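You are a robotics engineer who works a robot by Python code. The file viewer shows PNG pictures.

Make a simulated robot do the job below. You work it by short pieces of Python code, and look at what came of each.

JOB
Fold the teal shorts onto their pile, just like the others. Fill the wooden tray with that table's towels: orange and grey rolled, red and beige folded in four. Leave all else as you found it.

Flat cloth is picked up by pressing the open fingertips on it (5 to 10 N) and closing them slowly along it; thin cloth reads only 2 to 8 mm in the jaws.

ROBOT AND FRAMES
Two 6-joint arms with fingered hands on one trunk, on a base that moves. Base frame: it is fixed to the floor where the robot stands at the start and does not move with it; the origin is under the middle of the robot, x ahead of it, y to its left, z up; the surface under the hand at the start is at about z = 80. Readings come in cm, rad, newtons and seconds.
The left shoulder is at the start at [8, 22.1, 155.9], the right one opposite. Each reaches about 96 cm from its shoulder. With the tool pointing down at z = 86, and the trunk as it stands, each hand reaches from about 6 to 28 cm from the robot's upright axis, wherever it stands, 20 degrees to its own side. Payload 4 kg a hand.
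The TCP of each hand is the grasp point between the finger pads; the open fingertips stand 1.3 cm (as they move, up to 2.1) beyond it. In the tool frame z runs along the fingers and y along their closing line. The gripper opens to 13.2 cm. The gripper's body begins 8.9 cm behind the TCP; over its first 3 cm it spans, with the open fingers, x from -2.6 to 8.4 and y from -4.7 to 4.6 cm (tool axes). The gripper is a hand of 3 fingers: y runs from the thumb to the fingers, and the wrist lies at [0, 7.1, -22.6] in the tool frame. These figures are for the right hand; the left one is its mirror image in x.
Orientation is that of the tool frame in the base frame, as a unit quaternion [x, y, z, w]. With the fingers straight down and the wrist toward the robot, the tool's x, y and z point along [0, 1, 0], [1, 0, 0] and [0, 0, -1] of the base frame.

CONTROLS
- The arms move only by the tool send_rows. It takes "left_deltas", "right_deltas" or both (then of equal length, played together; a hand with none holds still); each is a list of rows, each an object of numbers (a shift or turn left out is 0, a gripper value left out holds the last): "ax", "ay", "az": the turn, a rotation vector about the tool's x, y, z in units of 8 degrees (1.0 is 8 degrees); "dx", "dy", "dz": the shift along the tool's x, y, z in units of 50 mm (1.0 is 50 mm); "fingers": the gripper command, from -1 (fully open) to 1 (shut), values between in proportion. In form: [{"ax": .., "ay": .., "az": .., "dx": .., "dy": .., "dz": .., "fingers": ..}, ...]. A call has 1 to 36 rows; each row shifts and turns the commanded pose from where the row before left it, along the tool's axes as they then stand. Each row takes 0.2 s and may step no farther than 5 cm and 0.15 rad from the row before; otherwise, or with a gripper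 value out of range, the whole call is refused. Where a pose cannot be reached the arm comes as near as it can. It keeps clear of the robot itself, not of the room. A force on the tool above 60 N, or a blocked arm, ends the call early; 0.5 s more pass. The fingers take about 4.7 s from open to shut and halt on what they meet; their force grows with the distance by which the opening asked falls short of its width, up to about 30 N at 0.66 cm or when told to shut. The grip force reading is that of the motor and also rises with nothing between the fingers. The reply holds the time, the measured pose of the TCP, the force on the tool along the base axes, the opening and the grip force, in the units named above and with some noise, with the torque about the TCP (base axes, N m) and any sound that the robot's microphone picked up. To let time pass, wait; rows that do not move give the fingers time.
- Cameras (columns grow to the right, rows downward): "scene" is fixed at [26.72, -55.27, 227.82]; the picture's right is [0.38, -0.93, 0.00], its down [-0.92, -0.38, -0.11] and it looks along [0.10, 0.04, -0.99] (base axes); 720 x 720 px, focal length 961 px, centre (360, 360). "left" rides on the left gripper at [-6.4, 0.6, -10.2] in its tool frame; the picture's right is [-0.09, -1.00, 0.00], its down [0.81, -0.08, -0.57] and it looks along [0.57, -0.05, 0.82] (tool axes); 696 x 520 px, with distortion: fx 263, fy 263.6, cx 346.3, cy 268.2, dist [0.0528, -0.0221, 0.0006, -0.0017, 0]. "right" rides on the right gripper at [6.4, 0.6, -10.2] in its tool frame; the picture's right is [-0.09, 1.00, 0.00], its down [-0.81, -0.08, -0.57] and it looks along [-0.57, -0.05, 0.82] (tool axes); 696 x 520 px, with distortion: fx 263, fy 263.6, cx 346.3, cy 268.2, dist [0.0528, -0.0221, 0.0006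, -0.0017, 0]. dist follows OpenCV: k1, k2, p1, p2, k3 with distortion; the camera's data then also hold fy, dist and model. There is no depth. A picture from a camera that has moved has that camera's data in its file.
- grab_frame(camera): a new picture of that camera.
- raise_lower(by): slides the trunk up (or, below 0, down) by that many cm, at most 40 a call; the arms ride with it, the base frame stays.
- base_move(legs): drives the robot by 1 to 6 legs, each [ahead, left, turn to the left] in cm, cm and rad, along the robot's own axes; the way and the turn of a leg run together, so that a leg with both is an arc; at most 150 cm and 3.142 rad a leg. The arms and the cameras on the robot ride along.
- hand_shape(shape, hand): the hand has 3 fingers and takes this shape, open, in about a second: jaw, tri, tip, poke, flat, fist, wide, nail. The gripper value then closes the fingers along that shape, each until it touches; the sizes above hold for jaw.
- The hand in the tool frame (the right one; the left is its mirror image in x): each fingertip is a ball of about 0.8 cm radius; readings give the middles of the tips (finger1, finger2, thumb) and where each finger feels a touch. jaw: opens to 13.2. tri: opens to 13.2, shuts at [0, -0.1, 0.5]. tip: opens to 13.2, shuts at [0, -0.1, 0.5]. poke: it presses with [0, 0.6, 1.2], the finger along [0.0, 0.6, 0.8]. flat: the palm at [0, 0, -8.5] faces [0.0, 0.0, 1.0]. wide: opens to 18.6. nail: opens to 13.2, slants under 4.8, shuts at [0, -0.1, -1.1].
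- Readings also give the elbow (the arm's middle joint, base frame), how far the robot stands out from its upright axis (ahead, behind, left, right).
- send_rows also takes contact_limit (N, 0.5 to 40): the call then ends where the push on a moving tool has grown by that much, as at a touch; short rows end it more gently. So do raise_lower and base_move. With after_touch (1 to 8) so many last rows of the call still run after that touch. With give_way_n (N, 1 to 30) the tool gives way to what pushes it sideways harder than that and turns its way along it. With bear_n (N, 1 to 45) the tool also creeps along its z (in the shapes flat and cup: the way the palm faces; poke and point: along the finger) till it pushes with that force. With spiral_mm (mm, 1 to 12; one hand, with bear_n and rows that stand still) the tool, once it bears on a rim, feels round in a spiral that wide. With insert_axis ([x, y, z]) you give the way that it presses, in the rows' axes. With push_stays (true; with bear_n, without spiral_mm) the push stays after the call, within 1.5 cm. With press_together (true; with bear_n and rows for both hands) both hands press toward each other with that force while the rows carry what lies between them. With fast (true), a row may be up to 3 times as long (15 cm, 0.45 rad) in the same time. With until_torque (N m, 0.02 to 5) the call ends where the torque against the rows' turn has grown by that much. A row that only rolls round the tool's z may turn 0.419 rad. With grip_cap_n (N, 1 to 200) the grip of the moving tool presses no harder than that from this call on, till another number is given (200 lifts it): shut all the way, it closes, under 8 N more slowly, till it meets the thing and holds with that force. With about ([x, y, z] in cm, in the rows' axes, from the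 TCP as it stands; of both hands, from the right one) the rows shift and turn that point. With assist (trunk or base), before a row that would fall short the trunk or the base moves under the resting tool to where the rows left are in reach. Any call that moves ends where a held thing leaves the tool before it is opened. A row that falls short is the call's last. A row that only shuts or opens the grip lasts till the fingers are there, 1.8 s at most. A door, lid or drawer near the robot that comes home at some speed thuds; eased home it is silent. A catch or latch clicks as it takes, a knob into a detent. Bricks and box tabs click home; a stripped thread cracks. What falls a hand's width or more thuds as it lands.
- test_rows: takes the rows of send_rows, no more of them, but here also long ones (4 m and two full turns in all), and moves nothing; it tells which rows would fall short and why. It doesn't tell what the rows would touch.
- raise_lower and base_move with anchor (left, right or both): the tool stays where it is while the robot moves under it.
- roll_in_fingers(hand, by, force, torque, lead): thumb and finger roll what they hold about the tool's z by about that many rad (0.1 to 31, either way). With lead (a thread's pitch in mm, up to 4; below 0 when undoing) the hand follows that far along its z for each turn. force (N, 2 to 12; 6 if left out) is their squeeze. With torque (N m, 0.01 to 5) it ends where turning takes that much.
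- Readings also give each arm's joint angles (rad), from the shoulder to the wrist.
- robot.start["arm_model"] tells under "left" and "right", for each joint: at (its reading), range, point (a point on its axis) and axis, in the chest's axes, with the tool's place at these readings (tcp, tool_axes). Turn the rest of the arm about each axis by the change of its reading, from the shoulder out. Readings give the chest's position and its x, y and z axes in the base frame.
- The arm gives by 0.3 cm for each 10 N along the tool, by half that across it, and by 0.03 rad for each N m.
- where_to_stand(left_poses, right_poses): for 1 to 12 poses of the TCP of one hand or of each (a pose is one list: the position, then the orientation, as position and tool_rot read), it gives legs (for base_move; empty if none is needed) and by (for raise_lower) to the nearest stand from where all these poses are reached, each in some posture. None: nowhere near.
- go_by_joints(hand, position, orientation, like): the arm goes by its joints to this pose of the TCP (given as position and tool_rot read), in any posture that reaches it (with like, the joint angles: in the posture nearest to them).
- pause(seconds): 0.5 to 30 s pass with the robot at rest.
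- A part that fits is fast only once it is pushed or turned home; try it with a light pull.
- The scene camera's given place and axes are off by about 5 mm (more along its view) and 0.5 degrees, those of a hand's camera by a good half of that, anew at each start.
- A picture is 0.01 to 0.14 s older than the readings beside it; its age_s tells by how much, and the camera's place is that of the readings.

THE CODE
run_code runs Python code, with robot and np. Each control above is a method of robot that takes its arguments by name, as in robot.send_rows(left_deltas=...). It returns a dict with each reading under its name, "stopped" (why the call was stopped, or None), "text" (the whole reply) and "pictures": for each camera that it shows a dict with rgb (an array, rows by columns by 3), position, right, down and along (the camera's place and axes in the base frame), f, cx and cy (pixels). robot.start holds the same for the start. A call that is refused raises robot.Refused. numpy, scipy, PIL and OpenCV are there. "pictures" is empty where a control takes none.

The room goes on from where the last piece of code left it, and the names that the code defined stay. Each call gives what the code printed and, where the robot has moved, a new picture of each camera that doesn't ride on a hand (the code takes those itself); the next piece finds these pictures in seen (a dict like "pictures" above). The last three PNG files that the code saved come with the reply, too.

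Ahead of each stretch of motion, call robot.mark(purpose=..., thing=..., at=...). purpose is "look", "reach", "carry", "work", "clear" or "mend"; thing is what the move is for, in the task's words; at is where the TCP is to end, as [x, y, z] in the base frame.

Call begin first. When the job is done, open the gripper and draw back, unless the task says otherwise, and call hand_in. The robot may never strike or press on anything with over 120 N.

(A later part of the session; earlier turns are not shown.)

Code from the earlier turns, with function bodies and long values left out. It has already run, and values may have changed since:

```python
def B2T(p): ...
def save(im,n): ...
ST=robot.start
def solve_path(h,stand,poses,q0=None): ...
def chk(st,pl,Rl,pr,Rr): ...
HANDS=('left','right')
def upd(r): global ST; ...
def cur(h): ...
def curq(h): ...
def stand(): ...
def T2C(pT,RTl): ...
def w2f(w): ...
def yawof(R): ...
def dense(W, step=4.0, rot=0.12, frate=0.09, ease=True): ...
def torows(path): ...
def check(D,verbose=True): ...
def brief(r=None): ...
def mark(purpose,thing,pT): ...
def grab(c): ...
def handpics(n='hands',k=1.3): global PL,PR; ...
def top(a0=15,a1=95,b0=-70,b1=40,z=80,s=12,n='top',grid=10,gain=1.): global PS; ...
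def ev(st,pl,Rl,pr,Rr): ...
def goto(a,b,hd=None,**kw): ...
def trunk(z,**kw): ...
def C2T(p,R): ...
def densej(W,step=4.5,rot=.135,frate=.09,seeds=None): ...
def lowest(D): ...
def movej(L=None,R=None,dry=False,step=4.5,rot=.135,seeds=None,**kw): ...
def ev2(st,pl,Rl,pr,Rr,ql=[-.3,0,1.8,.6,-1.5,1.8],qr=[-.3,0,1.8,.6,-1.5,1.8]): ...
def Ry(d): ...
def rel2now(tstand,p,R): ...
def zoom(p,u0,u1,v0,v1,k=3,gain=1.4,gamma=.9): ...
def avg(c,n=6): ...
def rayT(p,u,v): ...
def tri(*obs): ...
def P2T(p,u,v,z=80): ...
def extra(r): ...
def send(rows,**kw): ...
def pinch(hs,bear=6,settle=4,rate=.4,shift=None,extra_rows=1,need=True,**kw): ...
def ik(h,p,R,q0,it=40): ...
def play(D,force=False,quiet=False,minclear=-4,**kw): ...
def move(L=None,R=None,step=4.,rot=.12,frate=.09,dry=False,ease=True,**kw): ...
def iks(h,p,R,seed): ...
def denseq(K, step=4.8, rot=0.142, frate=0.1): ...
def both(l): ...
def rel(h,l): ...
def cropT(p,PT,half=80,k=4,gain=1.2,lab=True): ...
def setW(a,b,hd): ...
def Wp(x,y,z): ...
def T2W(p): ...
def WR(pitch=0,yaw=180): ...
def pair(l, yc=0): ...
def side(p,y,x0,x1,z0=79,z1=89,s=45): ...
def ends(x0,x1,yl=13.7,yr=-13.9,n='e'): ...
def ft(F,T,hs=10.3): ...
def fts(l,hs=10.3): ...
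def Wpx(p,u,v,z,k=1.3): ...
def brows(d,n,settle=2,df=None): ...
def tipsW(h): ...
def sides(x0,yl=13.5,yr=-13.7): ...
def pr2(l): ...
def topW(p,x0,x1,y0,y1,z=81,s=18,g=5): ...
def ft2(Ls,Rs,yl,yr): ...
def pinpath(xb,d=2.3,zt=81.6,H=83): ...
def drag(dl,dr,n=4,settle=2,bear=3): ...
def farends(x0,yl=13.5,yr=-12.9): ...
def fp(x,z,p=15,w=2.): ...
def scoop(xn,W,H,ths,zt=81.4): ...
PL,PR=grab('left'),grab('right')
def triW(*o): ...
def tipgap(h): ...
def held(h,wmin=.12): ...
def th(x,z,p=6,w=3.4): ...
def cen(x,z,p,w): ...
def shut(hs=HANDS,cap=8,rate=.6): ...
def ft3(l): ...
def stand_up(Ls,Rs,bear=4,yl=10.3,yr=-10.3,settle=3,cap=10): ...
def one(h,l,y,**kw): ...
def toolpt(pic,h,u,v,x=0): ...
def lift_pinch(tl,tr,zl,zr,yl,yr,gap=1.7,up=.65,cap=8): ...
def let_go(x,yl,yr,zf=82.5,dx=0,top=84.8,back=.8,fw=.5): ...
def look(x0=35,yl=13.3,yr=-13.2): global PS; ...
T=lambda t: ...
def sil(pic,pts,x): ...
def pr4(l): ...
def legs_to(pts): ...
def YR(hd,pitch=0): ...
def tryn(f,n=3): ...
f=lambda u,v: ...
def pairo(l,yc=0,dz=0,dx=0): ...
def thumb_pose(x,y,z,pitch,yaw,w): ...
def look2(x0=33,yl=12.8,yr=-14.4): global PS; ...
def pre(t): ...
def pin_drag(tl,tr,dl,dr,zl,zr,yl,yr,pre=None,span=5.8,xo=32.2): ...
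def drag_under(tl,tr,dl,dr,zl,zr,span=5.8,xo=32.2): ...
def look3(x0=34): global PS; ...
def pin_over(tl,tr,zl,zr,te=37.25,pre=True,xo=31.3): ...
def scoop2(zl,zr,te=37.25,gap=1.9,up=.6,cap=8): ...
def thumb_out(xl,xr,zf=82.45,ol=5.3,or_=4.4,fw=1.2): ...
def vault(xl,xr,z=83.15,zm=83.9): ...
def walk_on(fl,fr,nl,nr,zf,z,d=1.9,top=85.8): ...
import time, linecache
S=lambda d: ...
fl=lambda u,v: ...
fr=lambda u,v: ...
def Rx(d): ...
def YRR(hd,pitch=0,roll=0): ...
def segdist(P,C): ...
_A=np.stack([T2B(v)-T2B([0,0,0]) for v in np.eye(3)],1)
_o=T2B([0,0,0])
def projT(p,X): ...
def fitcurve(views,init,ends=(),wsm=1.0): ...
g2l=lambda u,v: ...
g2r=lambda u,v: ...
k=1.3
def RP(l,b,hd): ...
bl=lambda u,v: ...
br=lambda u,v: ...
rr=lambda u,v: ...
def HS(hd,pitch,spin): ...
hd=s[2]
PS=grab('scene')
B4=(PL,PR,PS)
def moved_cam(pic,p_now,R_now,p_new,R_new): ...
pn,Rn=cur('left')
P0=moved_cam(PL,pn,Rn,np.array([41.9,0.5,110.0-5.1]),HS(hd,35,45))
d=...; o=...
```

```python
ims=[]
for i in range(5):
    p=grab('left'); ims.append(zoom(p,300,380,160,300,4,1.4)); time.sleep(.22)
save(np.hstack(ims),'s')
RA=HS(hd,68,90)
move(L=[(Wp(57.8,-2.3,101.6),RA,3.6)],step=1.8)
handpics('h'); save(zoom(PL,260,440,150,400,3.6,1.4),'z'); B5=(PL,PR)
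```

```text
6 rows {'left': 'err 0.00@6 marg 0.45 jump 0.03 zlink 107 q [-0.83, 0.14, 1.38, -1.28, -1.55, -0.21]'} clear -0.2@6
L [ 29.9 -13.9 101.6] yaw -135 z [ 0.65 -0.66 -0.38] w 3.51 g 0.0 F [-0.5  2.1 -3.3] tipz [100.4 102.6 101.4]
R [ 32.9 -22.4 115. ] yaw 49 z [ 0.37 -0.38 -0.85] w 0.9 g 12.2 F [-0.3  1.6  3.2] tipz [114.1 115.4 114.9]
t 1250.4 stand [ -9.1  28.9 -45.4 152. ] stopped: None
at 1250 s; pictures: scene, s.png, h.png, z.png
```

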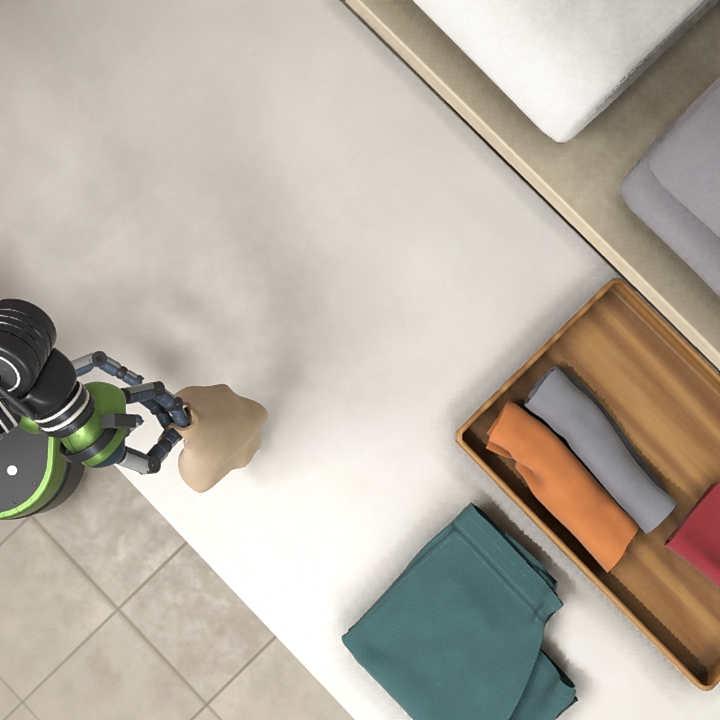

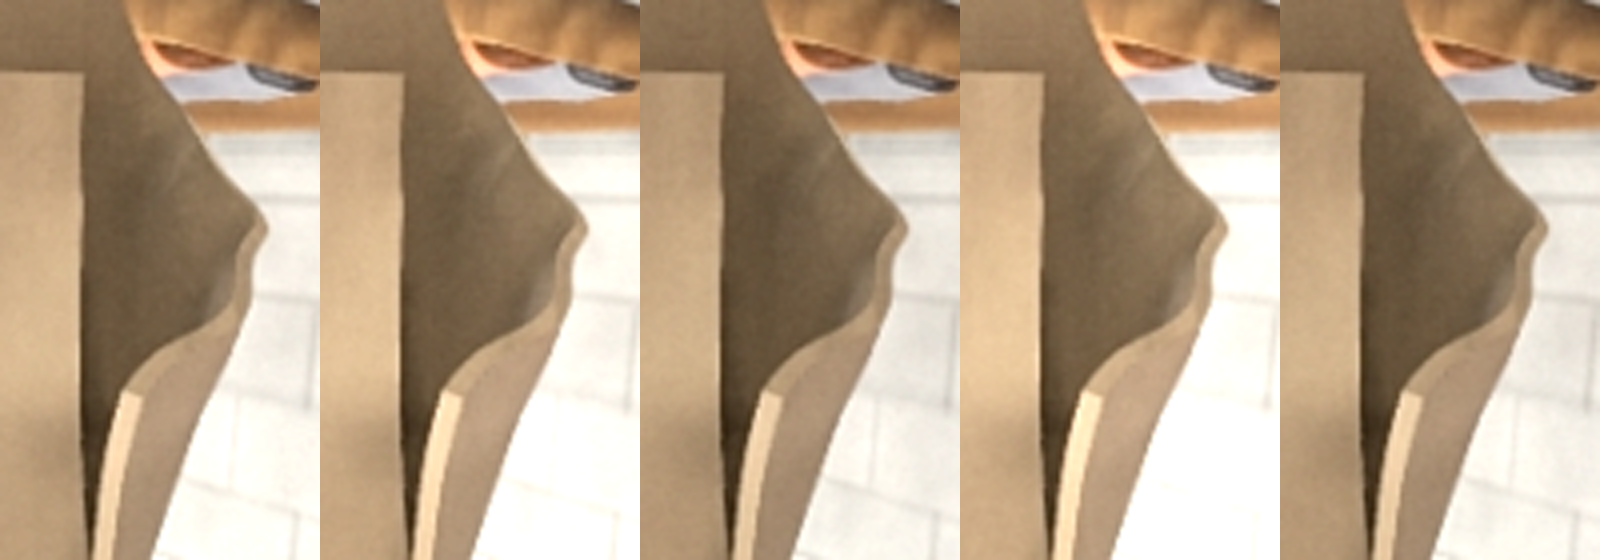

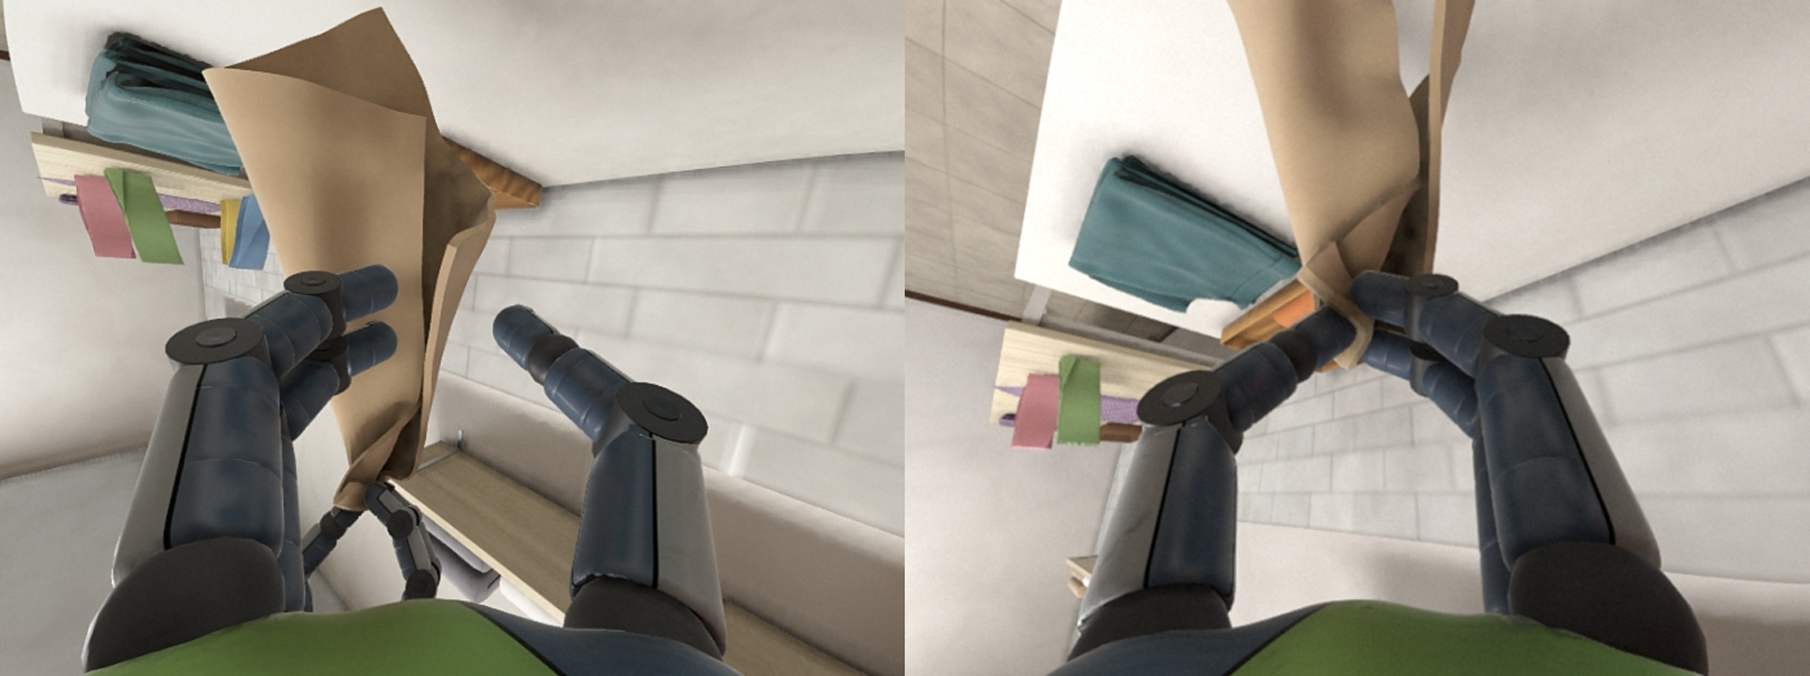

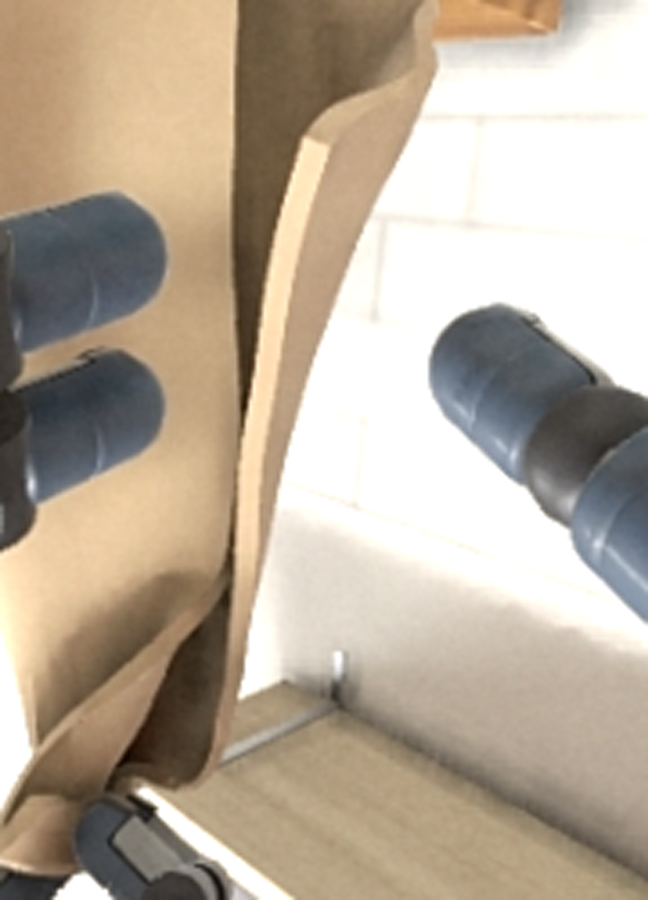

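```python
a1=(B4[0],260+257/3.6,150+390/3.6); a2=(B5[0],260+317/3.6,150+142/3.6)
print('A',triW(a1,a2))
print('C',triW((B4[0],417/k,233/k),(B5[0],424/k,117/k)))
print('D',triW((B4[0],393/k,145/k),(B5[0],381/k,8/k)))
print('bend',triW((B4[0],475/k,282/k),(B5[0],492/k,195/k)))
print(T2W(B2T(ST['left_elbow'])),T2W(B2T(ST['right_elbow'])))
```

```text
A (array([61.7, -2.5, 98.5]), [0.05, 0.05])
C (array([66.6, -4.4, 91.8]), [0.08, 0.08])
D (array([72.1, -7.7, 84.3]), [0.0, 0.0])
bend (array([68.8, -0.1, 94.8]), [0.03, 0.03])
[ 13.75075135  15.7475248  115.3       ] [ 25.24822317 -13.18495076 119.7       ]
at 1250 s; pictures: none, as the robot has not moved
```

```python
move(L=[(Wp(63.9,-2.45,100.7),HS(hd+3,67,90),3.0)],step=1.6,quiet=True)
handpics('h0')
tryn(lambda: shut(['left'],cap=12))
handpics('h'); save(zoom(PL,260,440,130,380,3.6,1.4),'z')
```

```text
L [ 34.1 -18.3 100.7] yaw -132 z [ 0.68 -0.62 -0.39] w 0.0 g 11.9 F [-0.9  1.9 -2.8] tipz [ 99.3 101.6 100.6]
R [ 32.9 -22.4 115. ] yaw 49 z [ 0.37 -0.38 -0.85] w 0.9 g 12.2 F [-0.4  1.7  2.8] tipz [114.1 115.4 114.9]
t 1255.6 stand [ -9.1  28.9 -45.4 152. ] stopped: None
[1.46]
at 1256 s; pictures: scene, h0.png, h.png, z.png
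```

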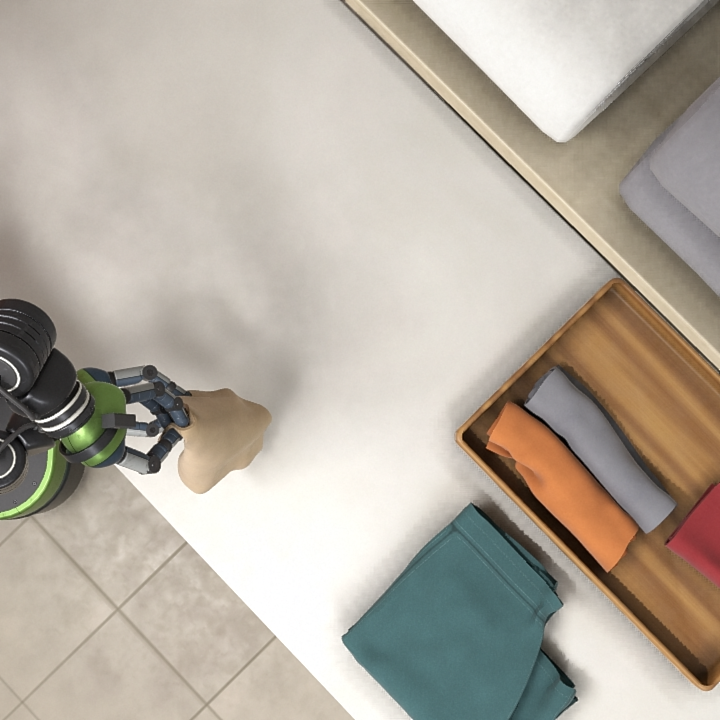

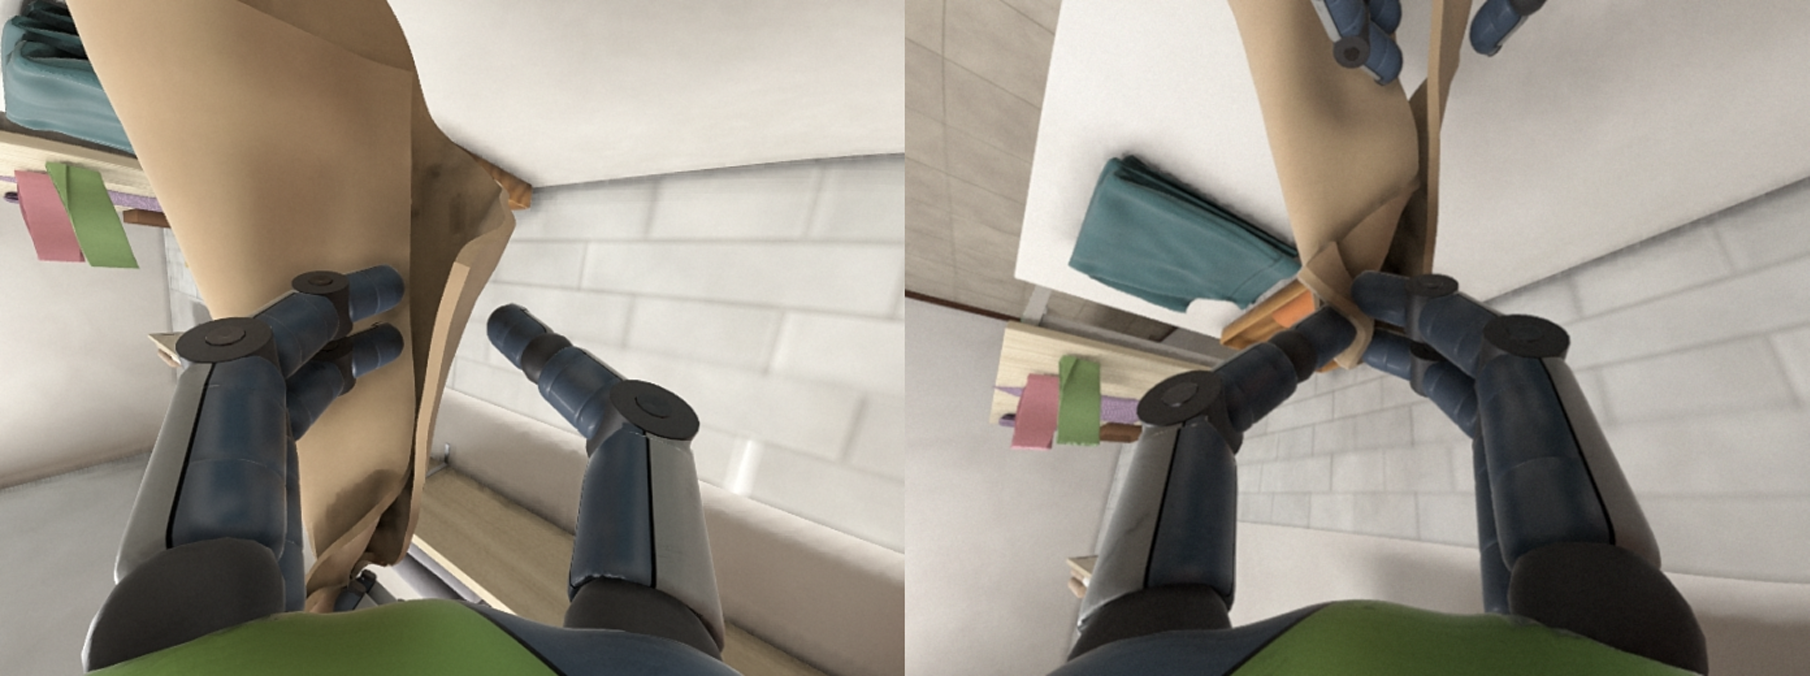

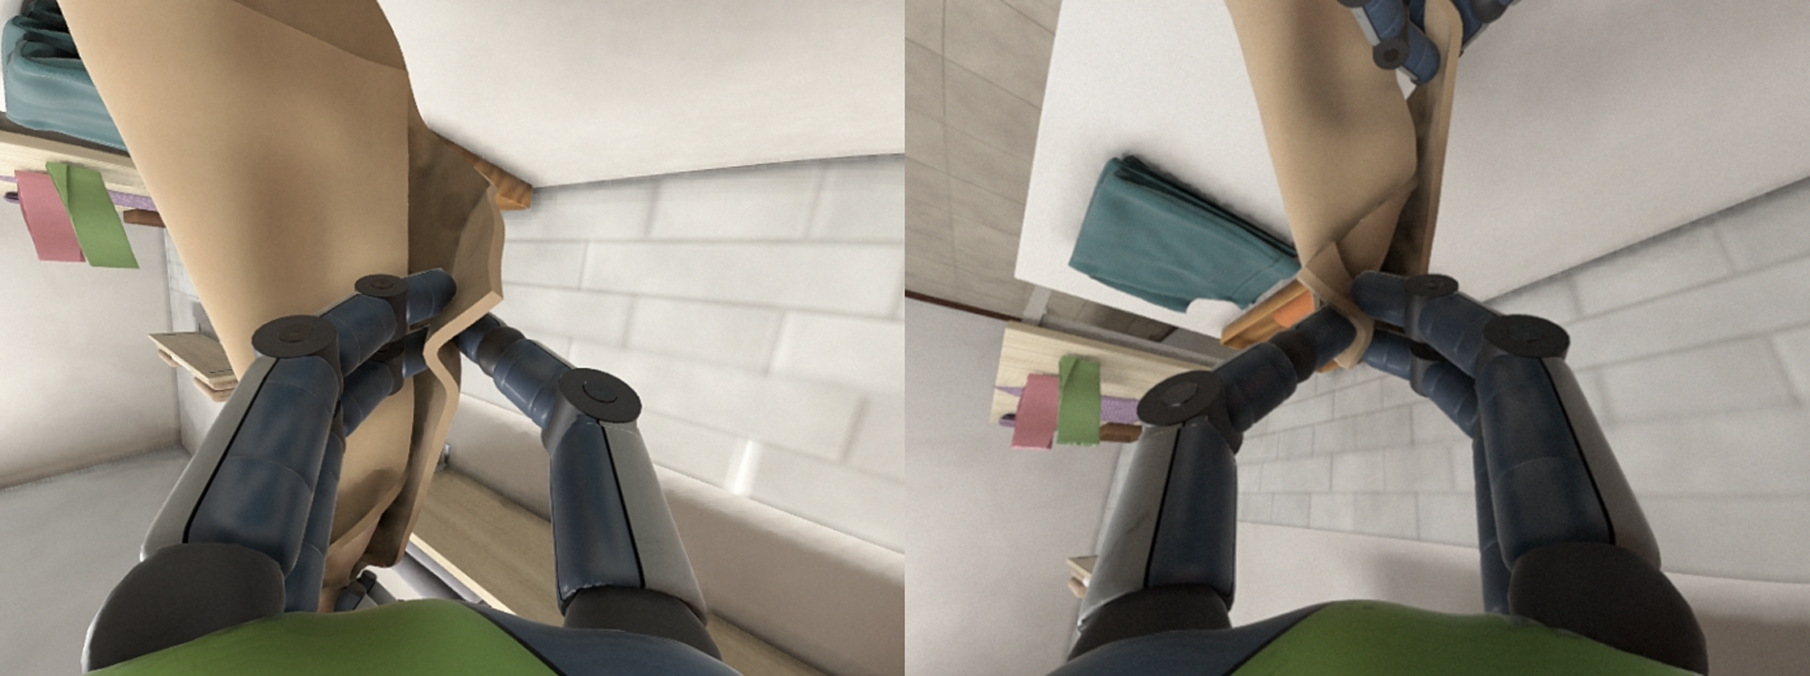

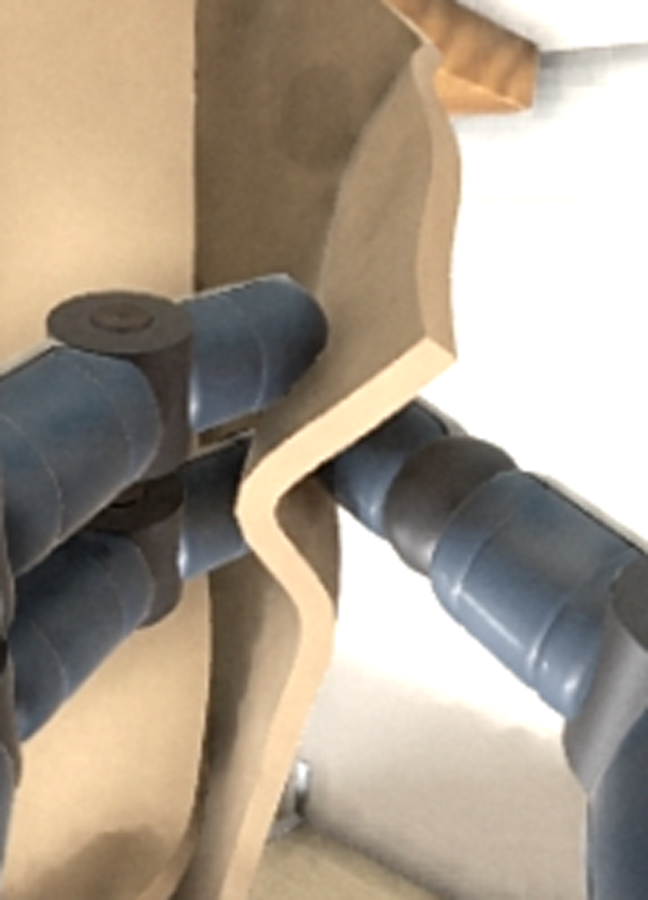

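```python
mark('work','beige towel',Wp(61,-9.3,114))
Lp=[(Wp(63.5,4,103),HS(hd,62,65)),(Wp(62.5,8,108),HS(hd,54,35)),(Wp(61.5,9.1,112.5),HS(hd,48,10)),(Wp(61,9.3,114),HS(hd,46,0))]
Rp=[(Wp(65,-7,115),HS(hd,35,-62)),(Wp(63,-8.2,114.7),HS(hd,40,-33)),(Wp(61.5,-9.1,114.2),HS(hd,45,-8)),(Wp(61,-9.3,114),HS(hd,46,0))]
print([np.linalg.norm(a[0]-b[0]).round(1) for a,b in zip(Lp,Rp)])
move(L=Lp,R=Rp,step=2.5)
print([tipgap(h) for h in HANDS])
handpics('h'); PS=grab('scene'); save(zoom(PS,0,300,220,520,3,1.1),'z')
```

```text
[np.float64(16.3), np.float64(17.5), np.float64(18.3), np.float64(18.6)]
16 rows {'left': 'err 0.01@15 marg 0.50 jump 0.24 zlink 110 q [-0.39, -0.06, 2.04, -0.72, -0.61, -2.5]', 'right': 'err 0.01@1 marg 0.25 jump 0.12 zlink 114 q [-0.37, -0.06, 2.04, -0.69, -0.6, -2.51]'} clear 0.3@0
L [ 40.4  -8.  114.1] yaw 134 z [ 0.51 -0.51 -0.7 ] w 0.0 g 11.9 F [-0.4  0.6 -2.9] tipz [113.3 113.3 114.3]
R [ 27.2 -21.  114. ] yaw 135 z [ 0.5  -0.51 -0.69] w 0.62 g 11.6 F [-0.7  1.7  3.5] tipz [113.2 113.4 114.4]
t 1259.5 stand [ -9.1  28.9 -45.4 152. ] stopped: None
[1.24, 1.475]
at 1260 s; pictures: scene, h.png, z.png
```

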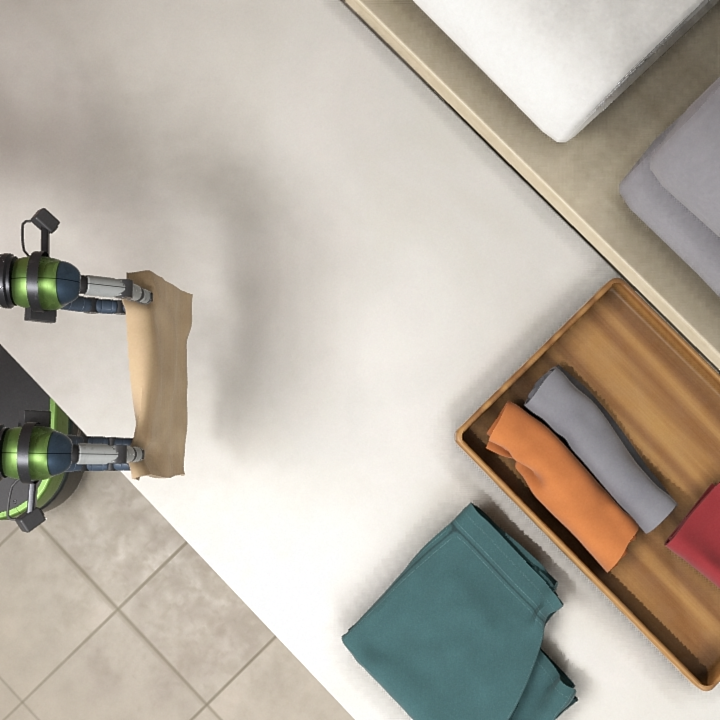

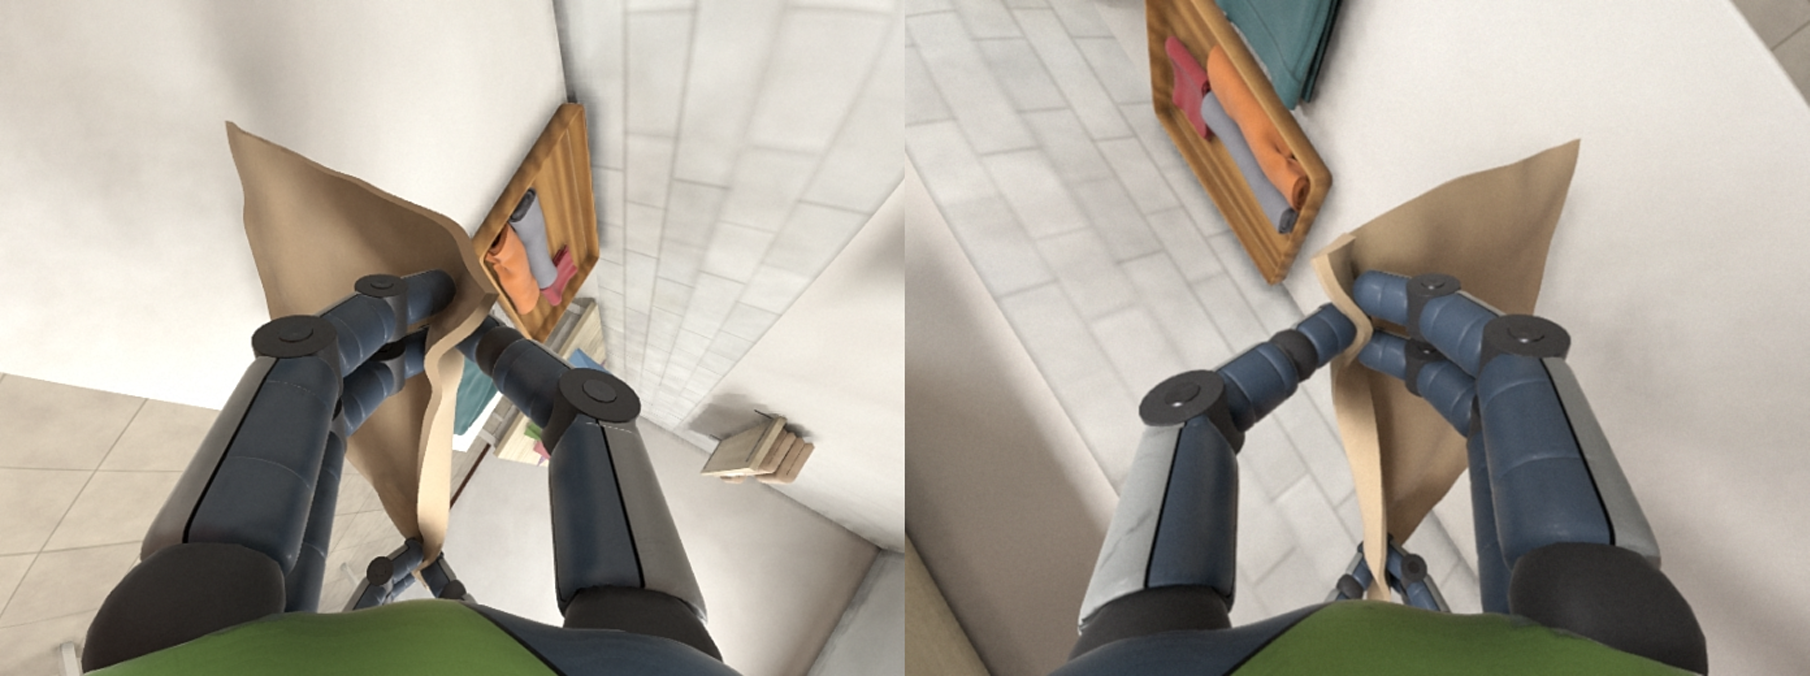

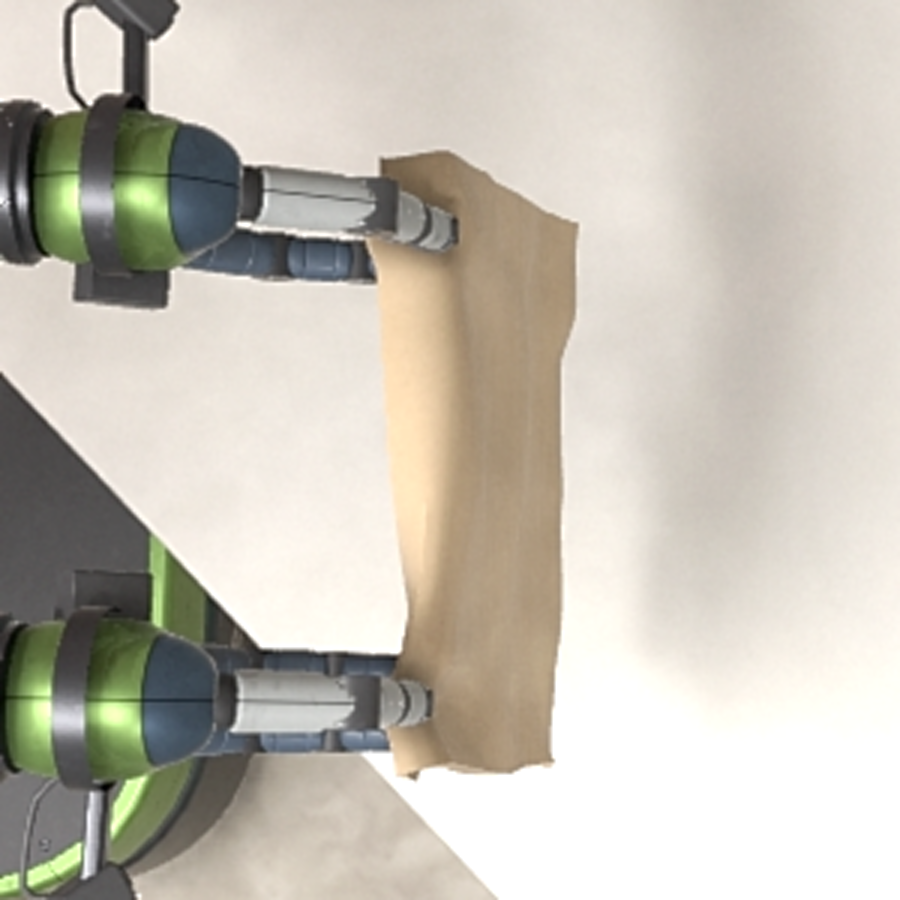

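```python
sz=lambda u,v:(PS,u/3,220+v/3)
print('BL',triW(sz(578,224),(PL,229/k,122/k)))
print('BR',triW(sz(552,764),(PR,(1579-905)/k,140/k)))
print('TL',triW(sz(382,158),(PL,495/k,297/k)))
print('TR',triW(sz(400,772),(PR,(1317-905)/k,258/k)))
save(np.hstack([zoom(PL,290,400,200,470,3.3,1.3),zoom(PR,290,400,160,430,3.3,1.3),zoom(PS,110,200,390,489,9,1.1)]),'z')
```

```text
BL (array([63.4, 13.4, 90.5]), [0.16, 0.16])
BR (array([ 62.8, -12.1,  90.1]), [0.09, 0.09])
TL (array([ 60.3,  11.7, 116.1]), [0.09, 0.09])
TR (array([ 61.6, -11.9, 114.6]), [0.01, 0.01])
at 1260 s; pictures: z.png
```

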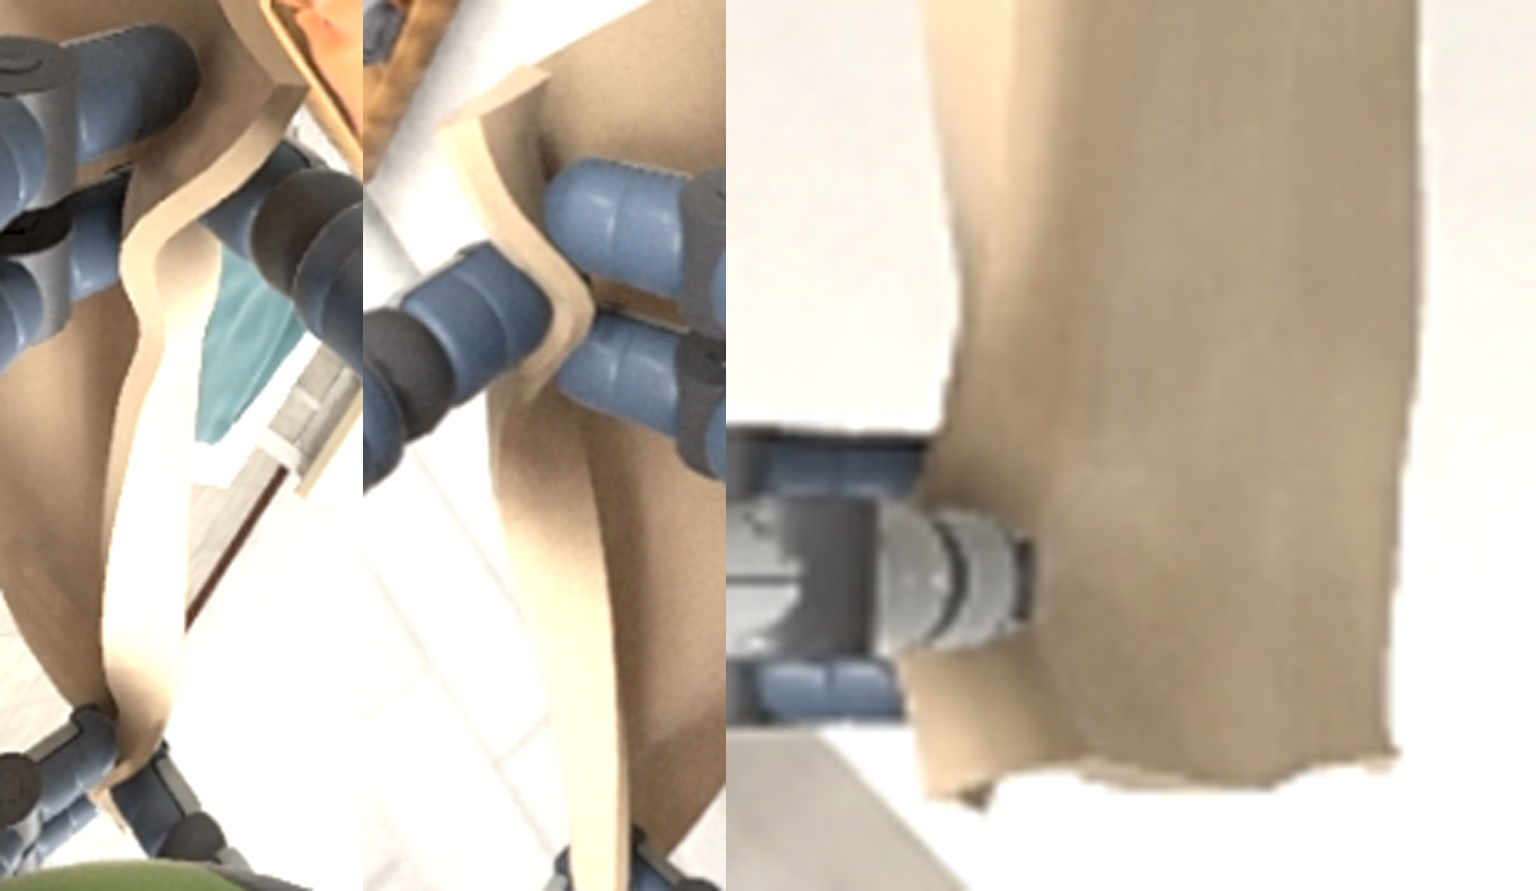

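```python
mark('work','beige towel',Wp(76.5,-9.4,92.6))
trunk(143.3)
lay=[(61,104.9,38,9.4),(62.5,103.5,34,9.42),(67,99.8,28,9.42),(73,95,22,9.42),(76.5,92.7,18,9.42)]
move(**pair(lay,yc=0),step=[2,1.6,2,2,2])
print([tipgap(h) for h in HANDS])
handpics('h'); PS=grab('scene')
save(np.hstack([topW(p,56,84,-17,17,80.4,16,2) for p in (PS,PL,PR)]),'t')
```

```text
L [ 40.4  -8.  105.5] yaw 135 z [ 0.51 -0.51 -0.7 ] w 0.0 g 12.1 F [-0.4  0.8 -1.6] tipz [104.7 104.7 105.7]
R [ 27.2 -21.  105.4] yaw 135 z [ 0.5  -0.51 -0.69] w 0.62 g 11.5 F [-0.5  1.7  3.5] tipz [104.6 104.8 105.9]
t 1262.0 stand [ -9.1  28.9 -45.4 143.3] stopped: None
14 rows {'left': 'err 0.00@0 marg 0.23 jump 0.11 zlink 106 q [-0.23, 0.53, 1.13, -0.31, -0.68, -2.77]', 'right': 'err 0.01@0 marg 0.22 jump 0.11 zlink 106 q [-0.22, 0.52, 1.13, -0.3, -0.68, -2.79]'} clear 5.4@0
L [ 51.3 -18.9  92.6] yaw 135 z [ 0.21 -0.22 -0.95] w 0.0 g 11.8 F [-0.9 -0.3 -0.9] tipz [91.8 91.8 92.4]
R [ 38.  -32.1  92.6] yaw 135 z [ 0.21 -0.22 -0.95] w 0.51 g 12.2 F [-0.5  1.2  2.2] tipz [91.9 92.  92.6]
t 1265.3 stand [ -9.1  28.9 -45.4 143.3] stopped: None
[1.24, 1.55]
at 1266 s; pictures: scene, h.png, t.png
```

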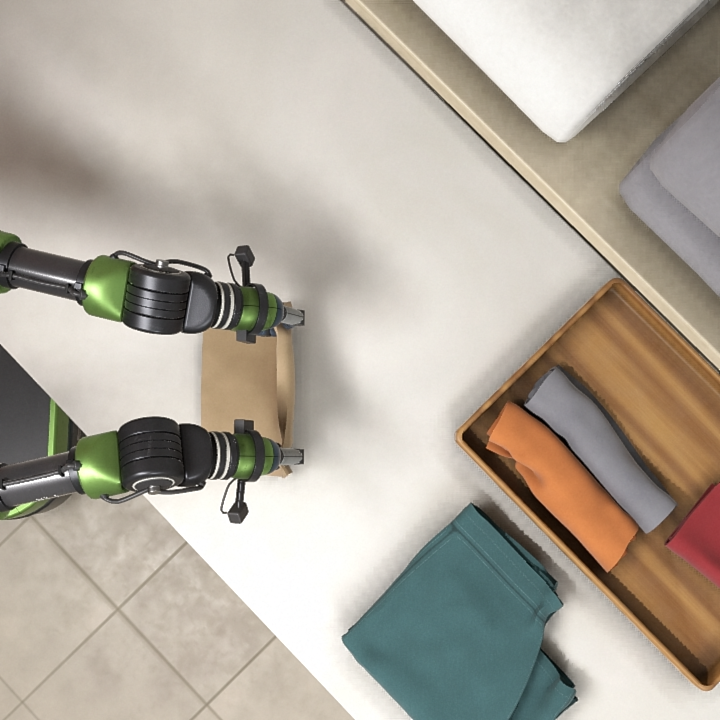

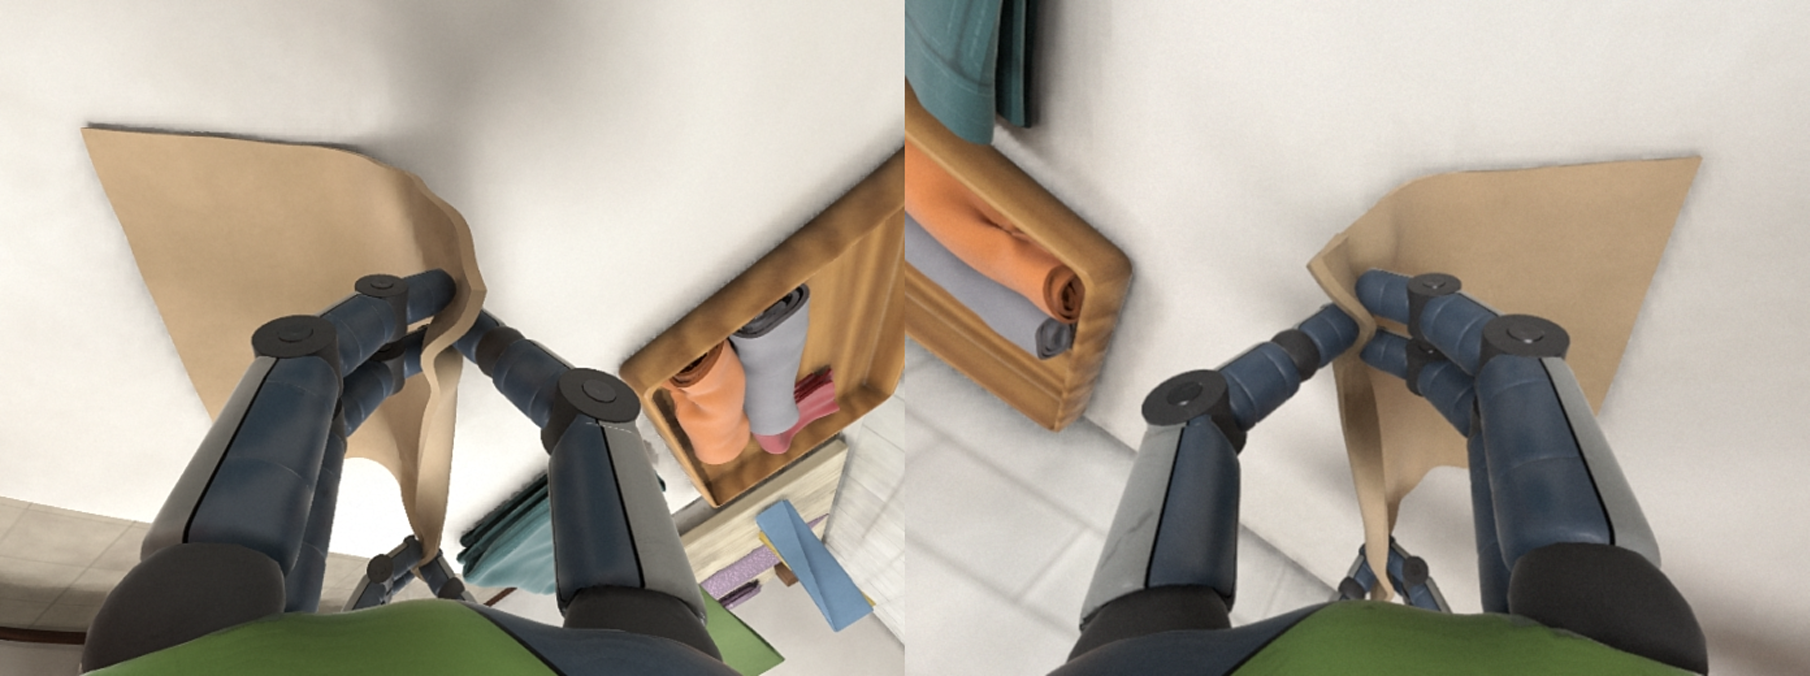

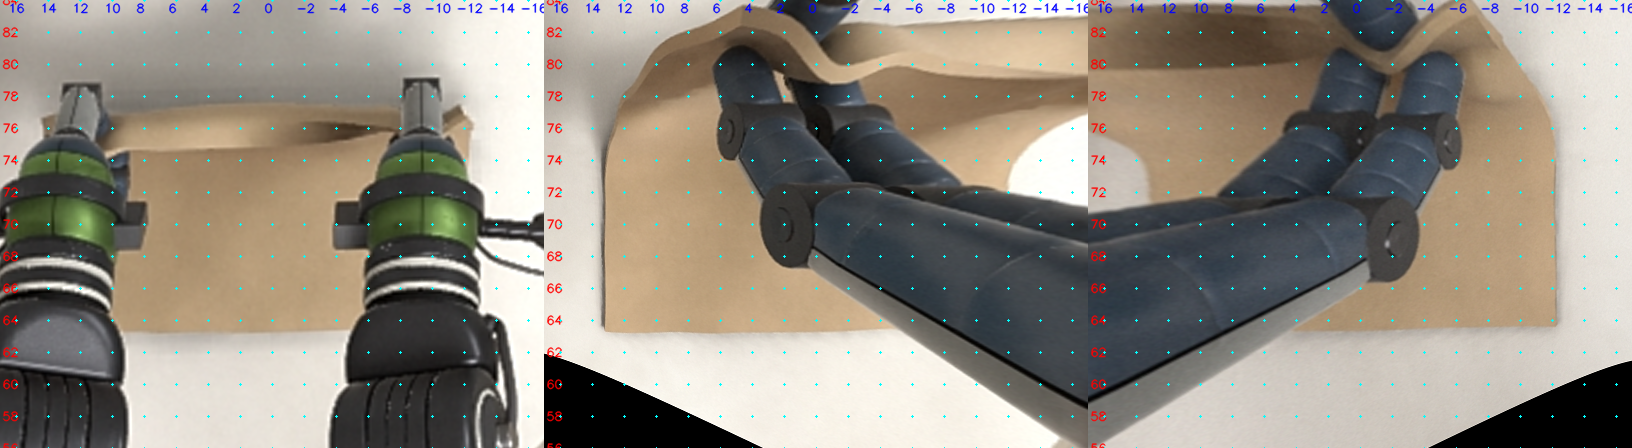

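```python
mark('work','beige towel',Wp(65.3,-9,82.5))
move(**pr2([(73,72.9,90.2,22,9.6,-9.25),(69,68.8,86.8,25,9.8,-9.05),(66.4,66.1,83.9,25,9.9,-8.95),(65.6,65.25,82.5,25,9.9,-8.95)]),step=[2.2,2,1.6,1.2])
handpics('h'); PS=grab('scene')
save(np.hstack([topW(p,56,84,-17,17,80.5,16,2) for p in (PS,PL,PR)]),'t')
```

```text
11 rows {'left': 'err 0.01@0 marg 0.24 jump 0.07 zlink 100 q [-0.29, 0.16, 1.32, -0.65, -0.44, -2.42]', 'right': 'err 0.01@0 marg 0.23 jump 0.07 zlink 100 q [-0.3, 0.16, 1.32, -0.67, -0.45, -2.39]'} clear 5.7@0
L [ 44.1 -10.8  82.5] yaw 134 z [ 0.3  -0.3  -0.91] w 0.0 g 11.8 F [-0.4 -0.5 -0.8] tipz [81.7 81.7 82.4]
R [ 30.4 -23.9  82.4] yaw 134 z [ 0.3 -0.3 -0.9] w 0.51 g 12.2 F [0.3 1.5 2.4] tipz [81.6 81.8 82.6]
t 1268.3 stand [ -9.1  28.9 -45.4 143.3] stopped: None
at 1268 s; pictures: scene, h.png, t.png
```

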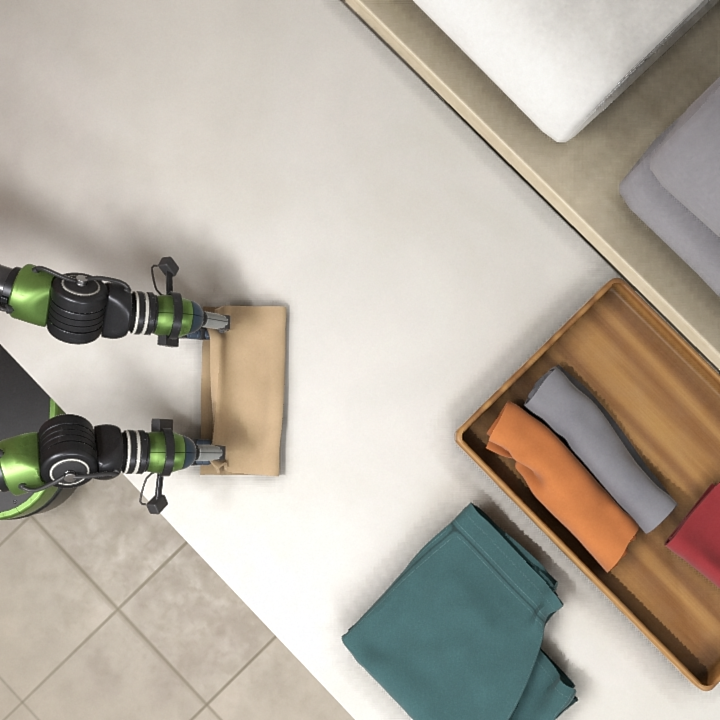

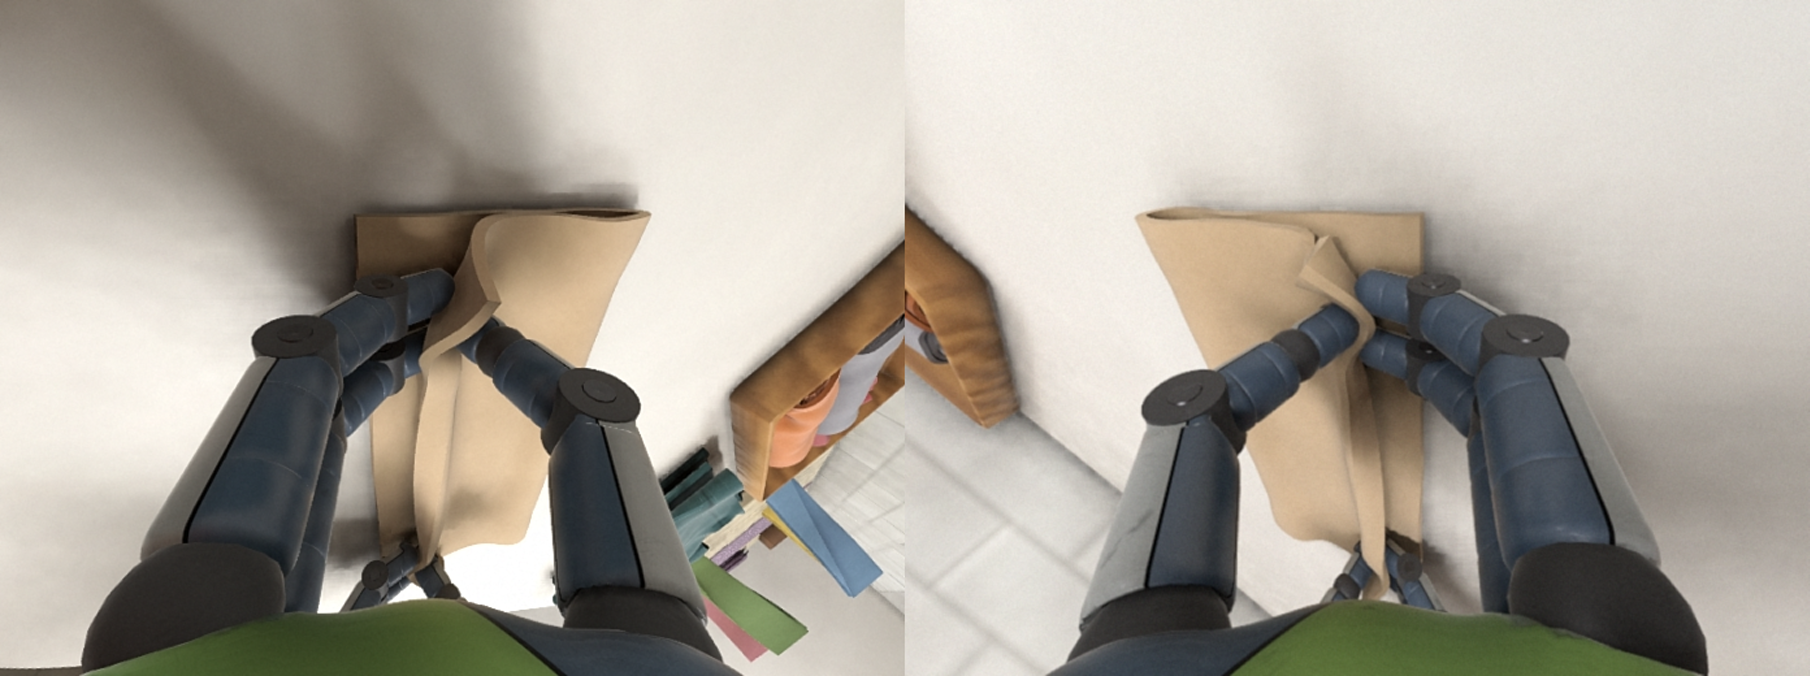

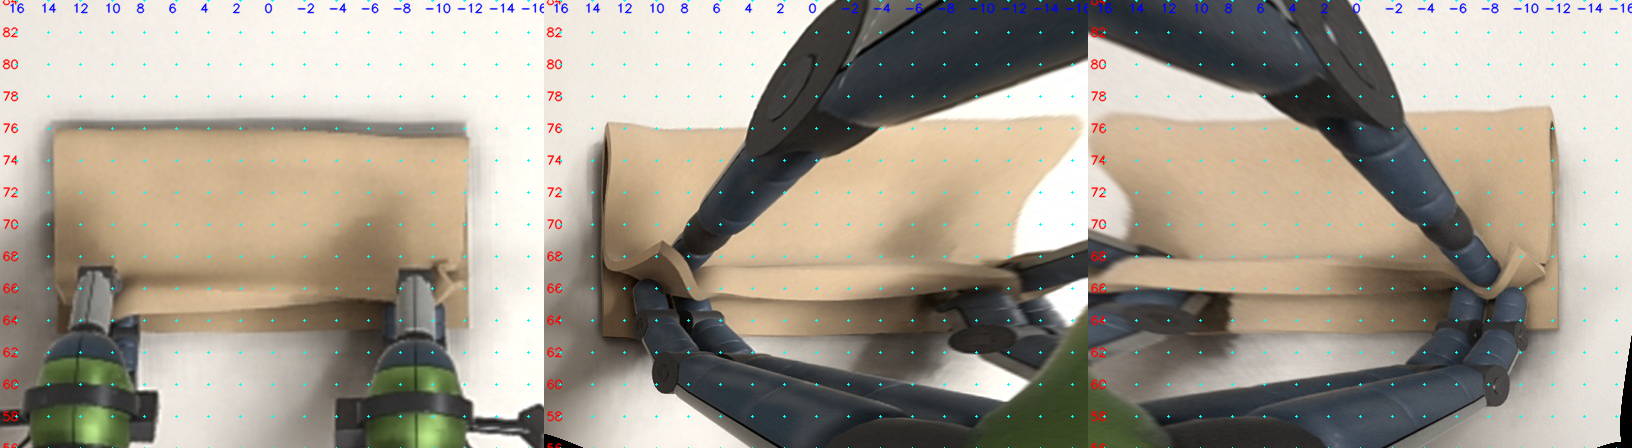

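```python
mark('clear','beige towel',Wp(59,-9.5,92))
tryn(lambda: move(**pr2([(65.5,65.15,82.6,25,9.9,-8.95,1.3),(64.1,63.8,82.8,22,9.9,-8.95,2.6),(62.1,61.8,83.3,18,9.9,-8.95,3.2),(60,60,88,8,10.1,-9.2,3.6),(59.5,60,91,0,10.3,-9.2,3.6)]),step=[1,1.2,1.5,2.5,3],frate=.09,quiet=True))
handpics('h'); PS=grab('scene')
save(np.hstack([topW(p,56,84,-17,17,80.8,16,2) for p in (PS,PL,PR)]),'t')
save(zoom(PR,150,400,100,400,3,1.2),'z')
```

```text
at 1272 s; pictures: scene, h.png, t.png, z.png
```

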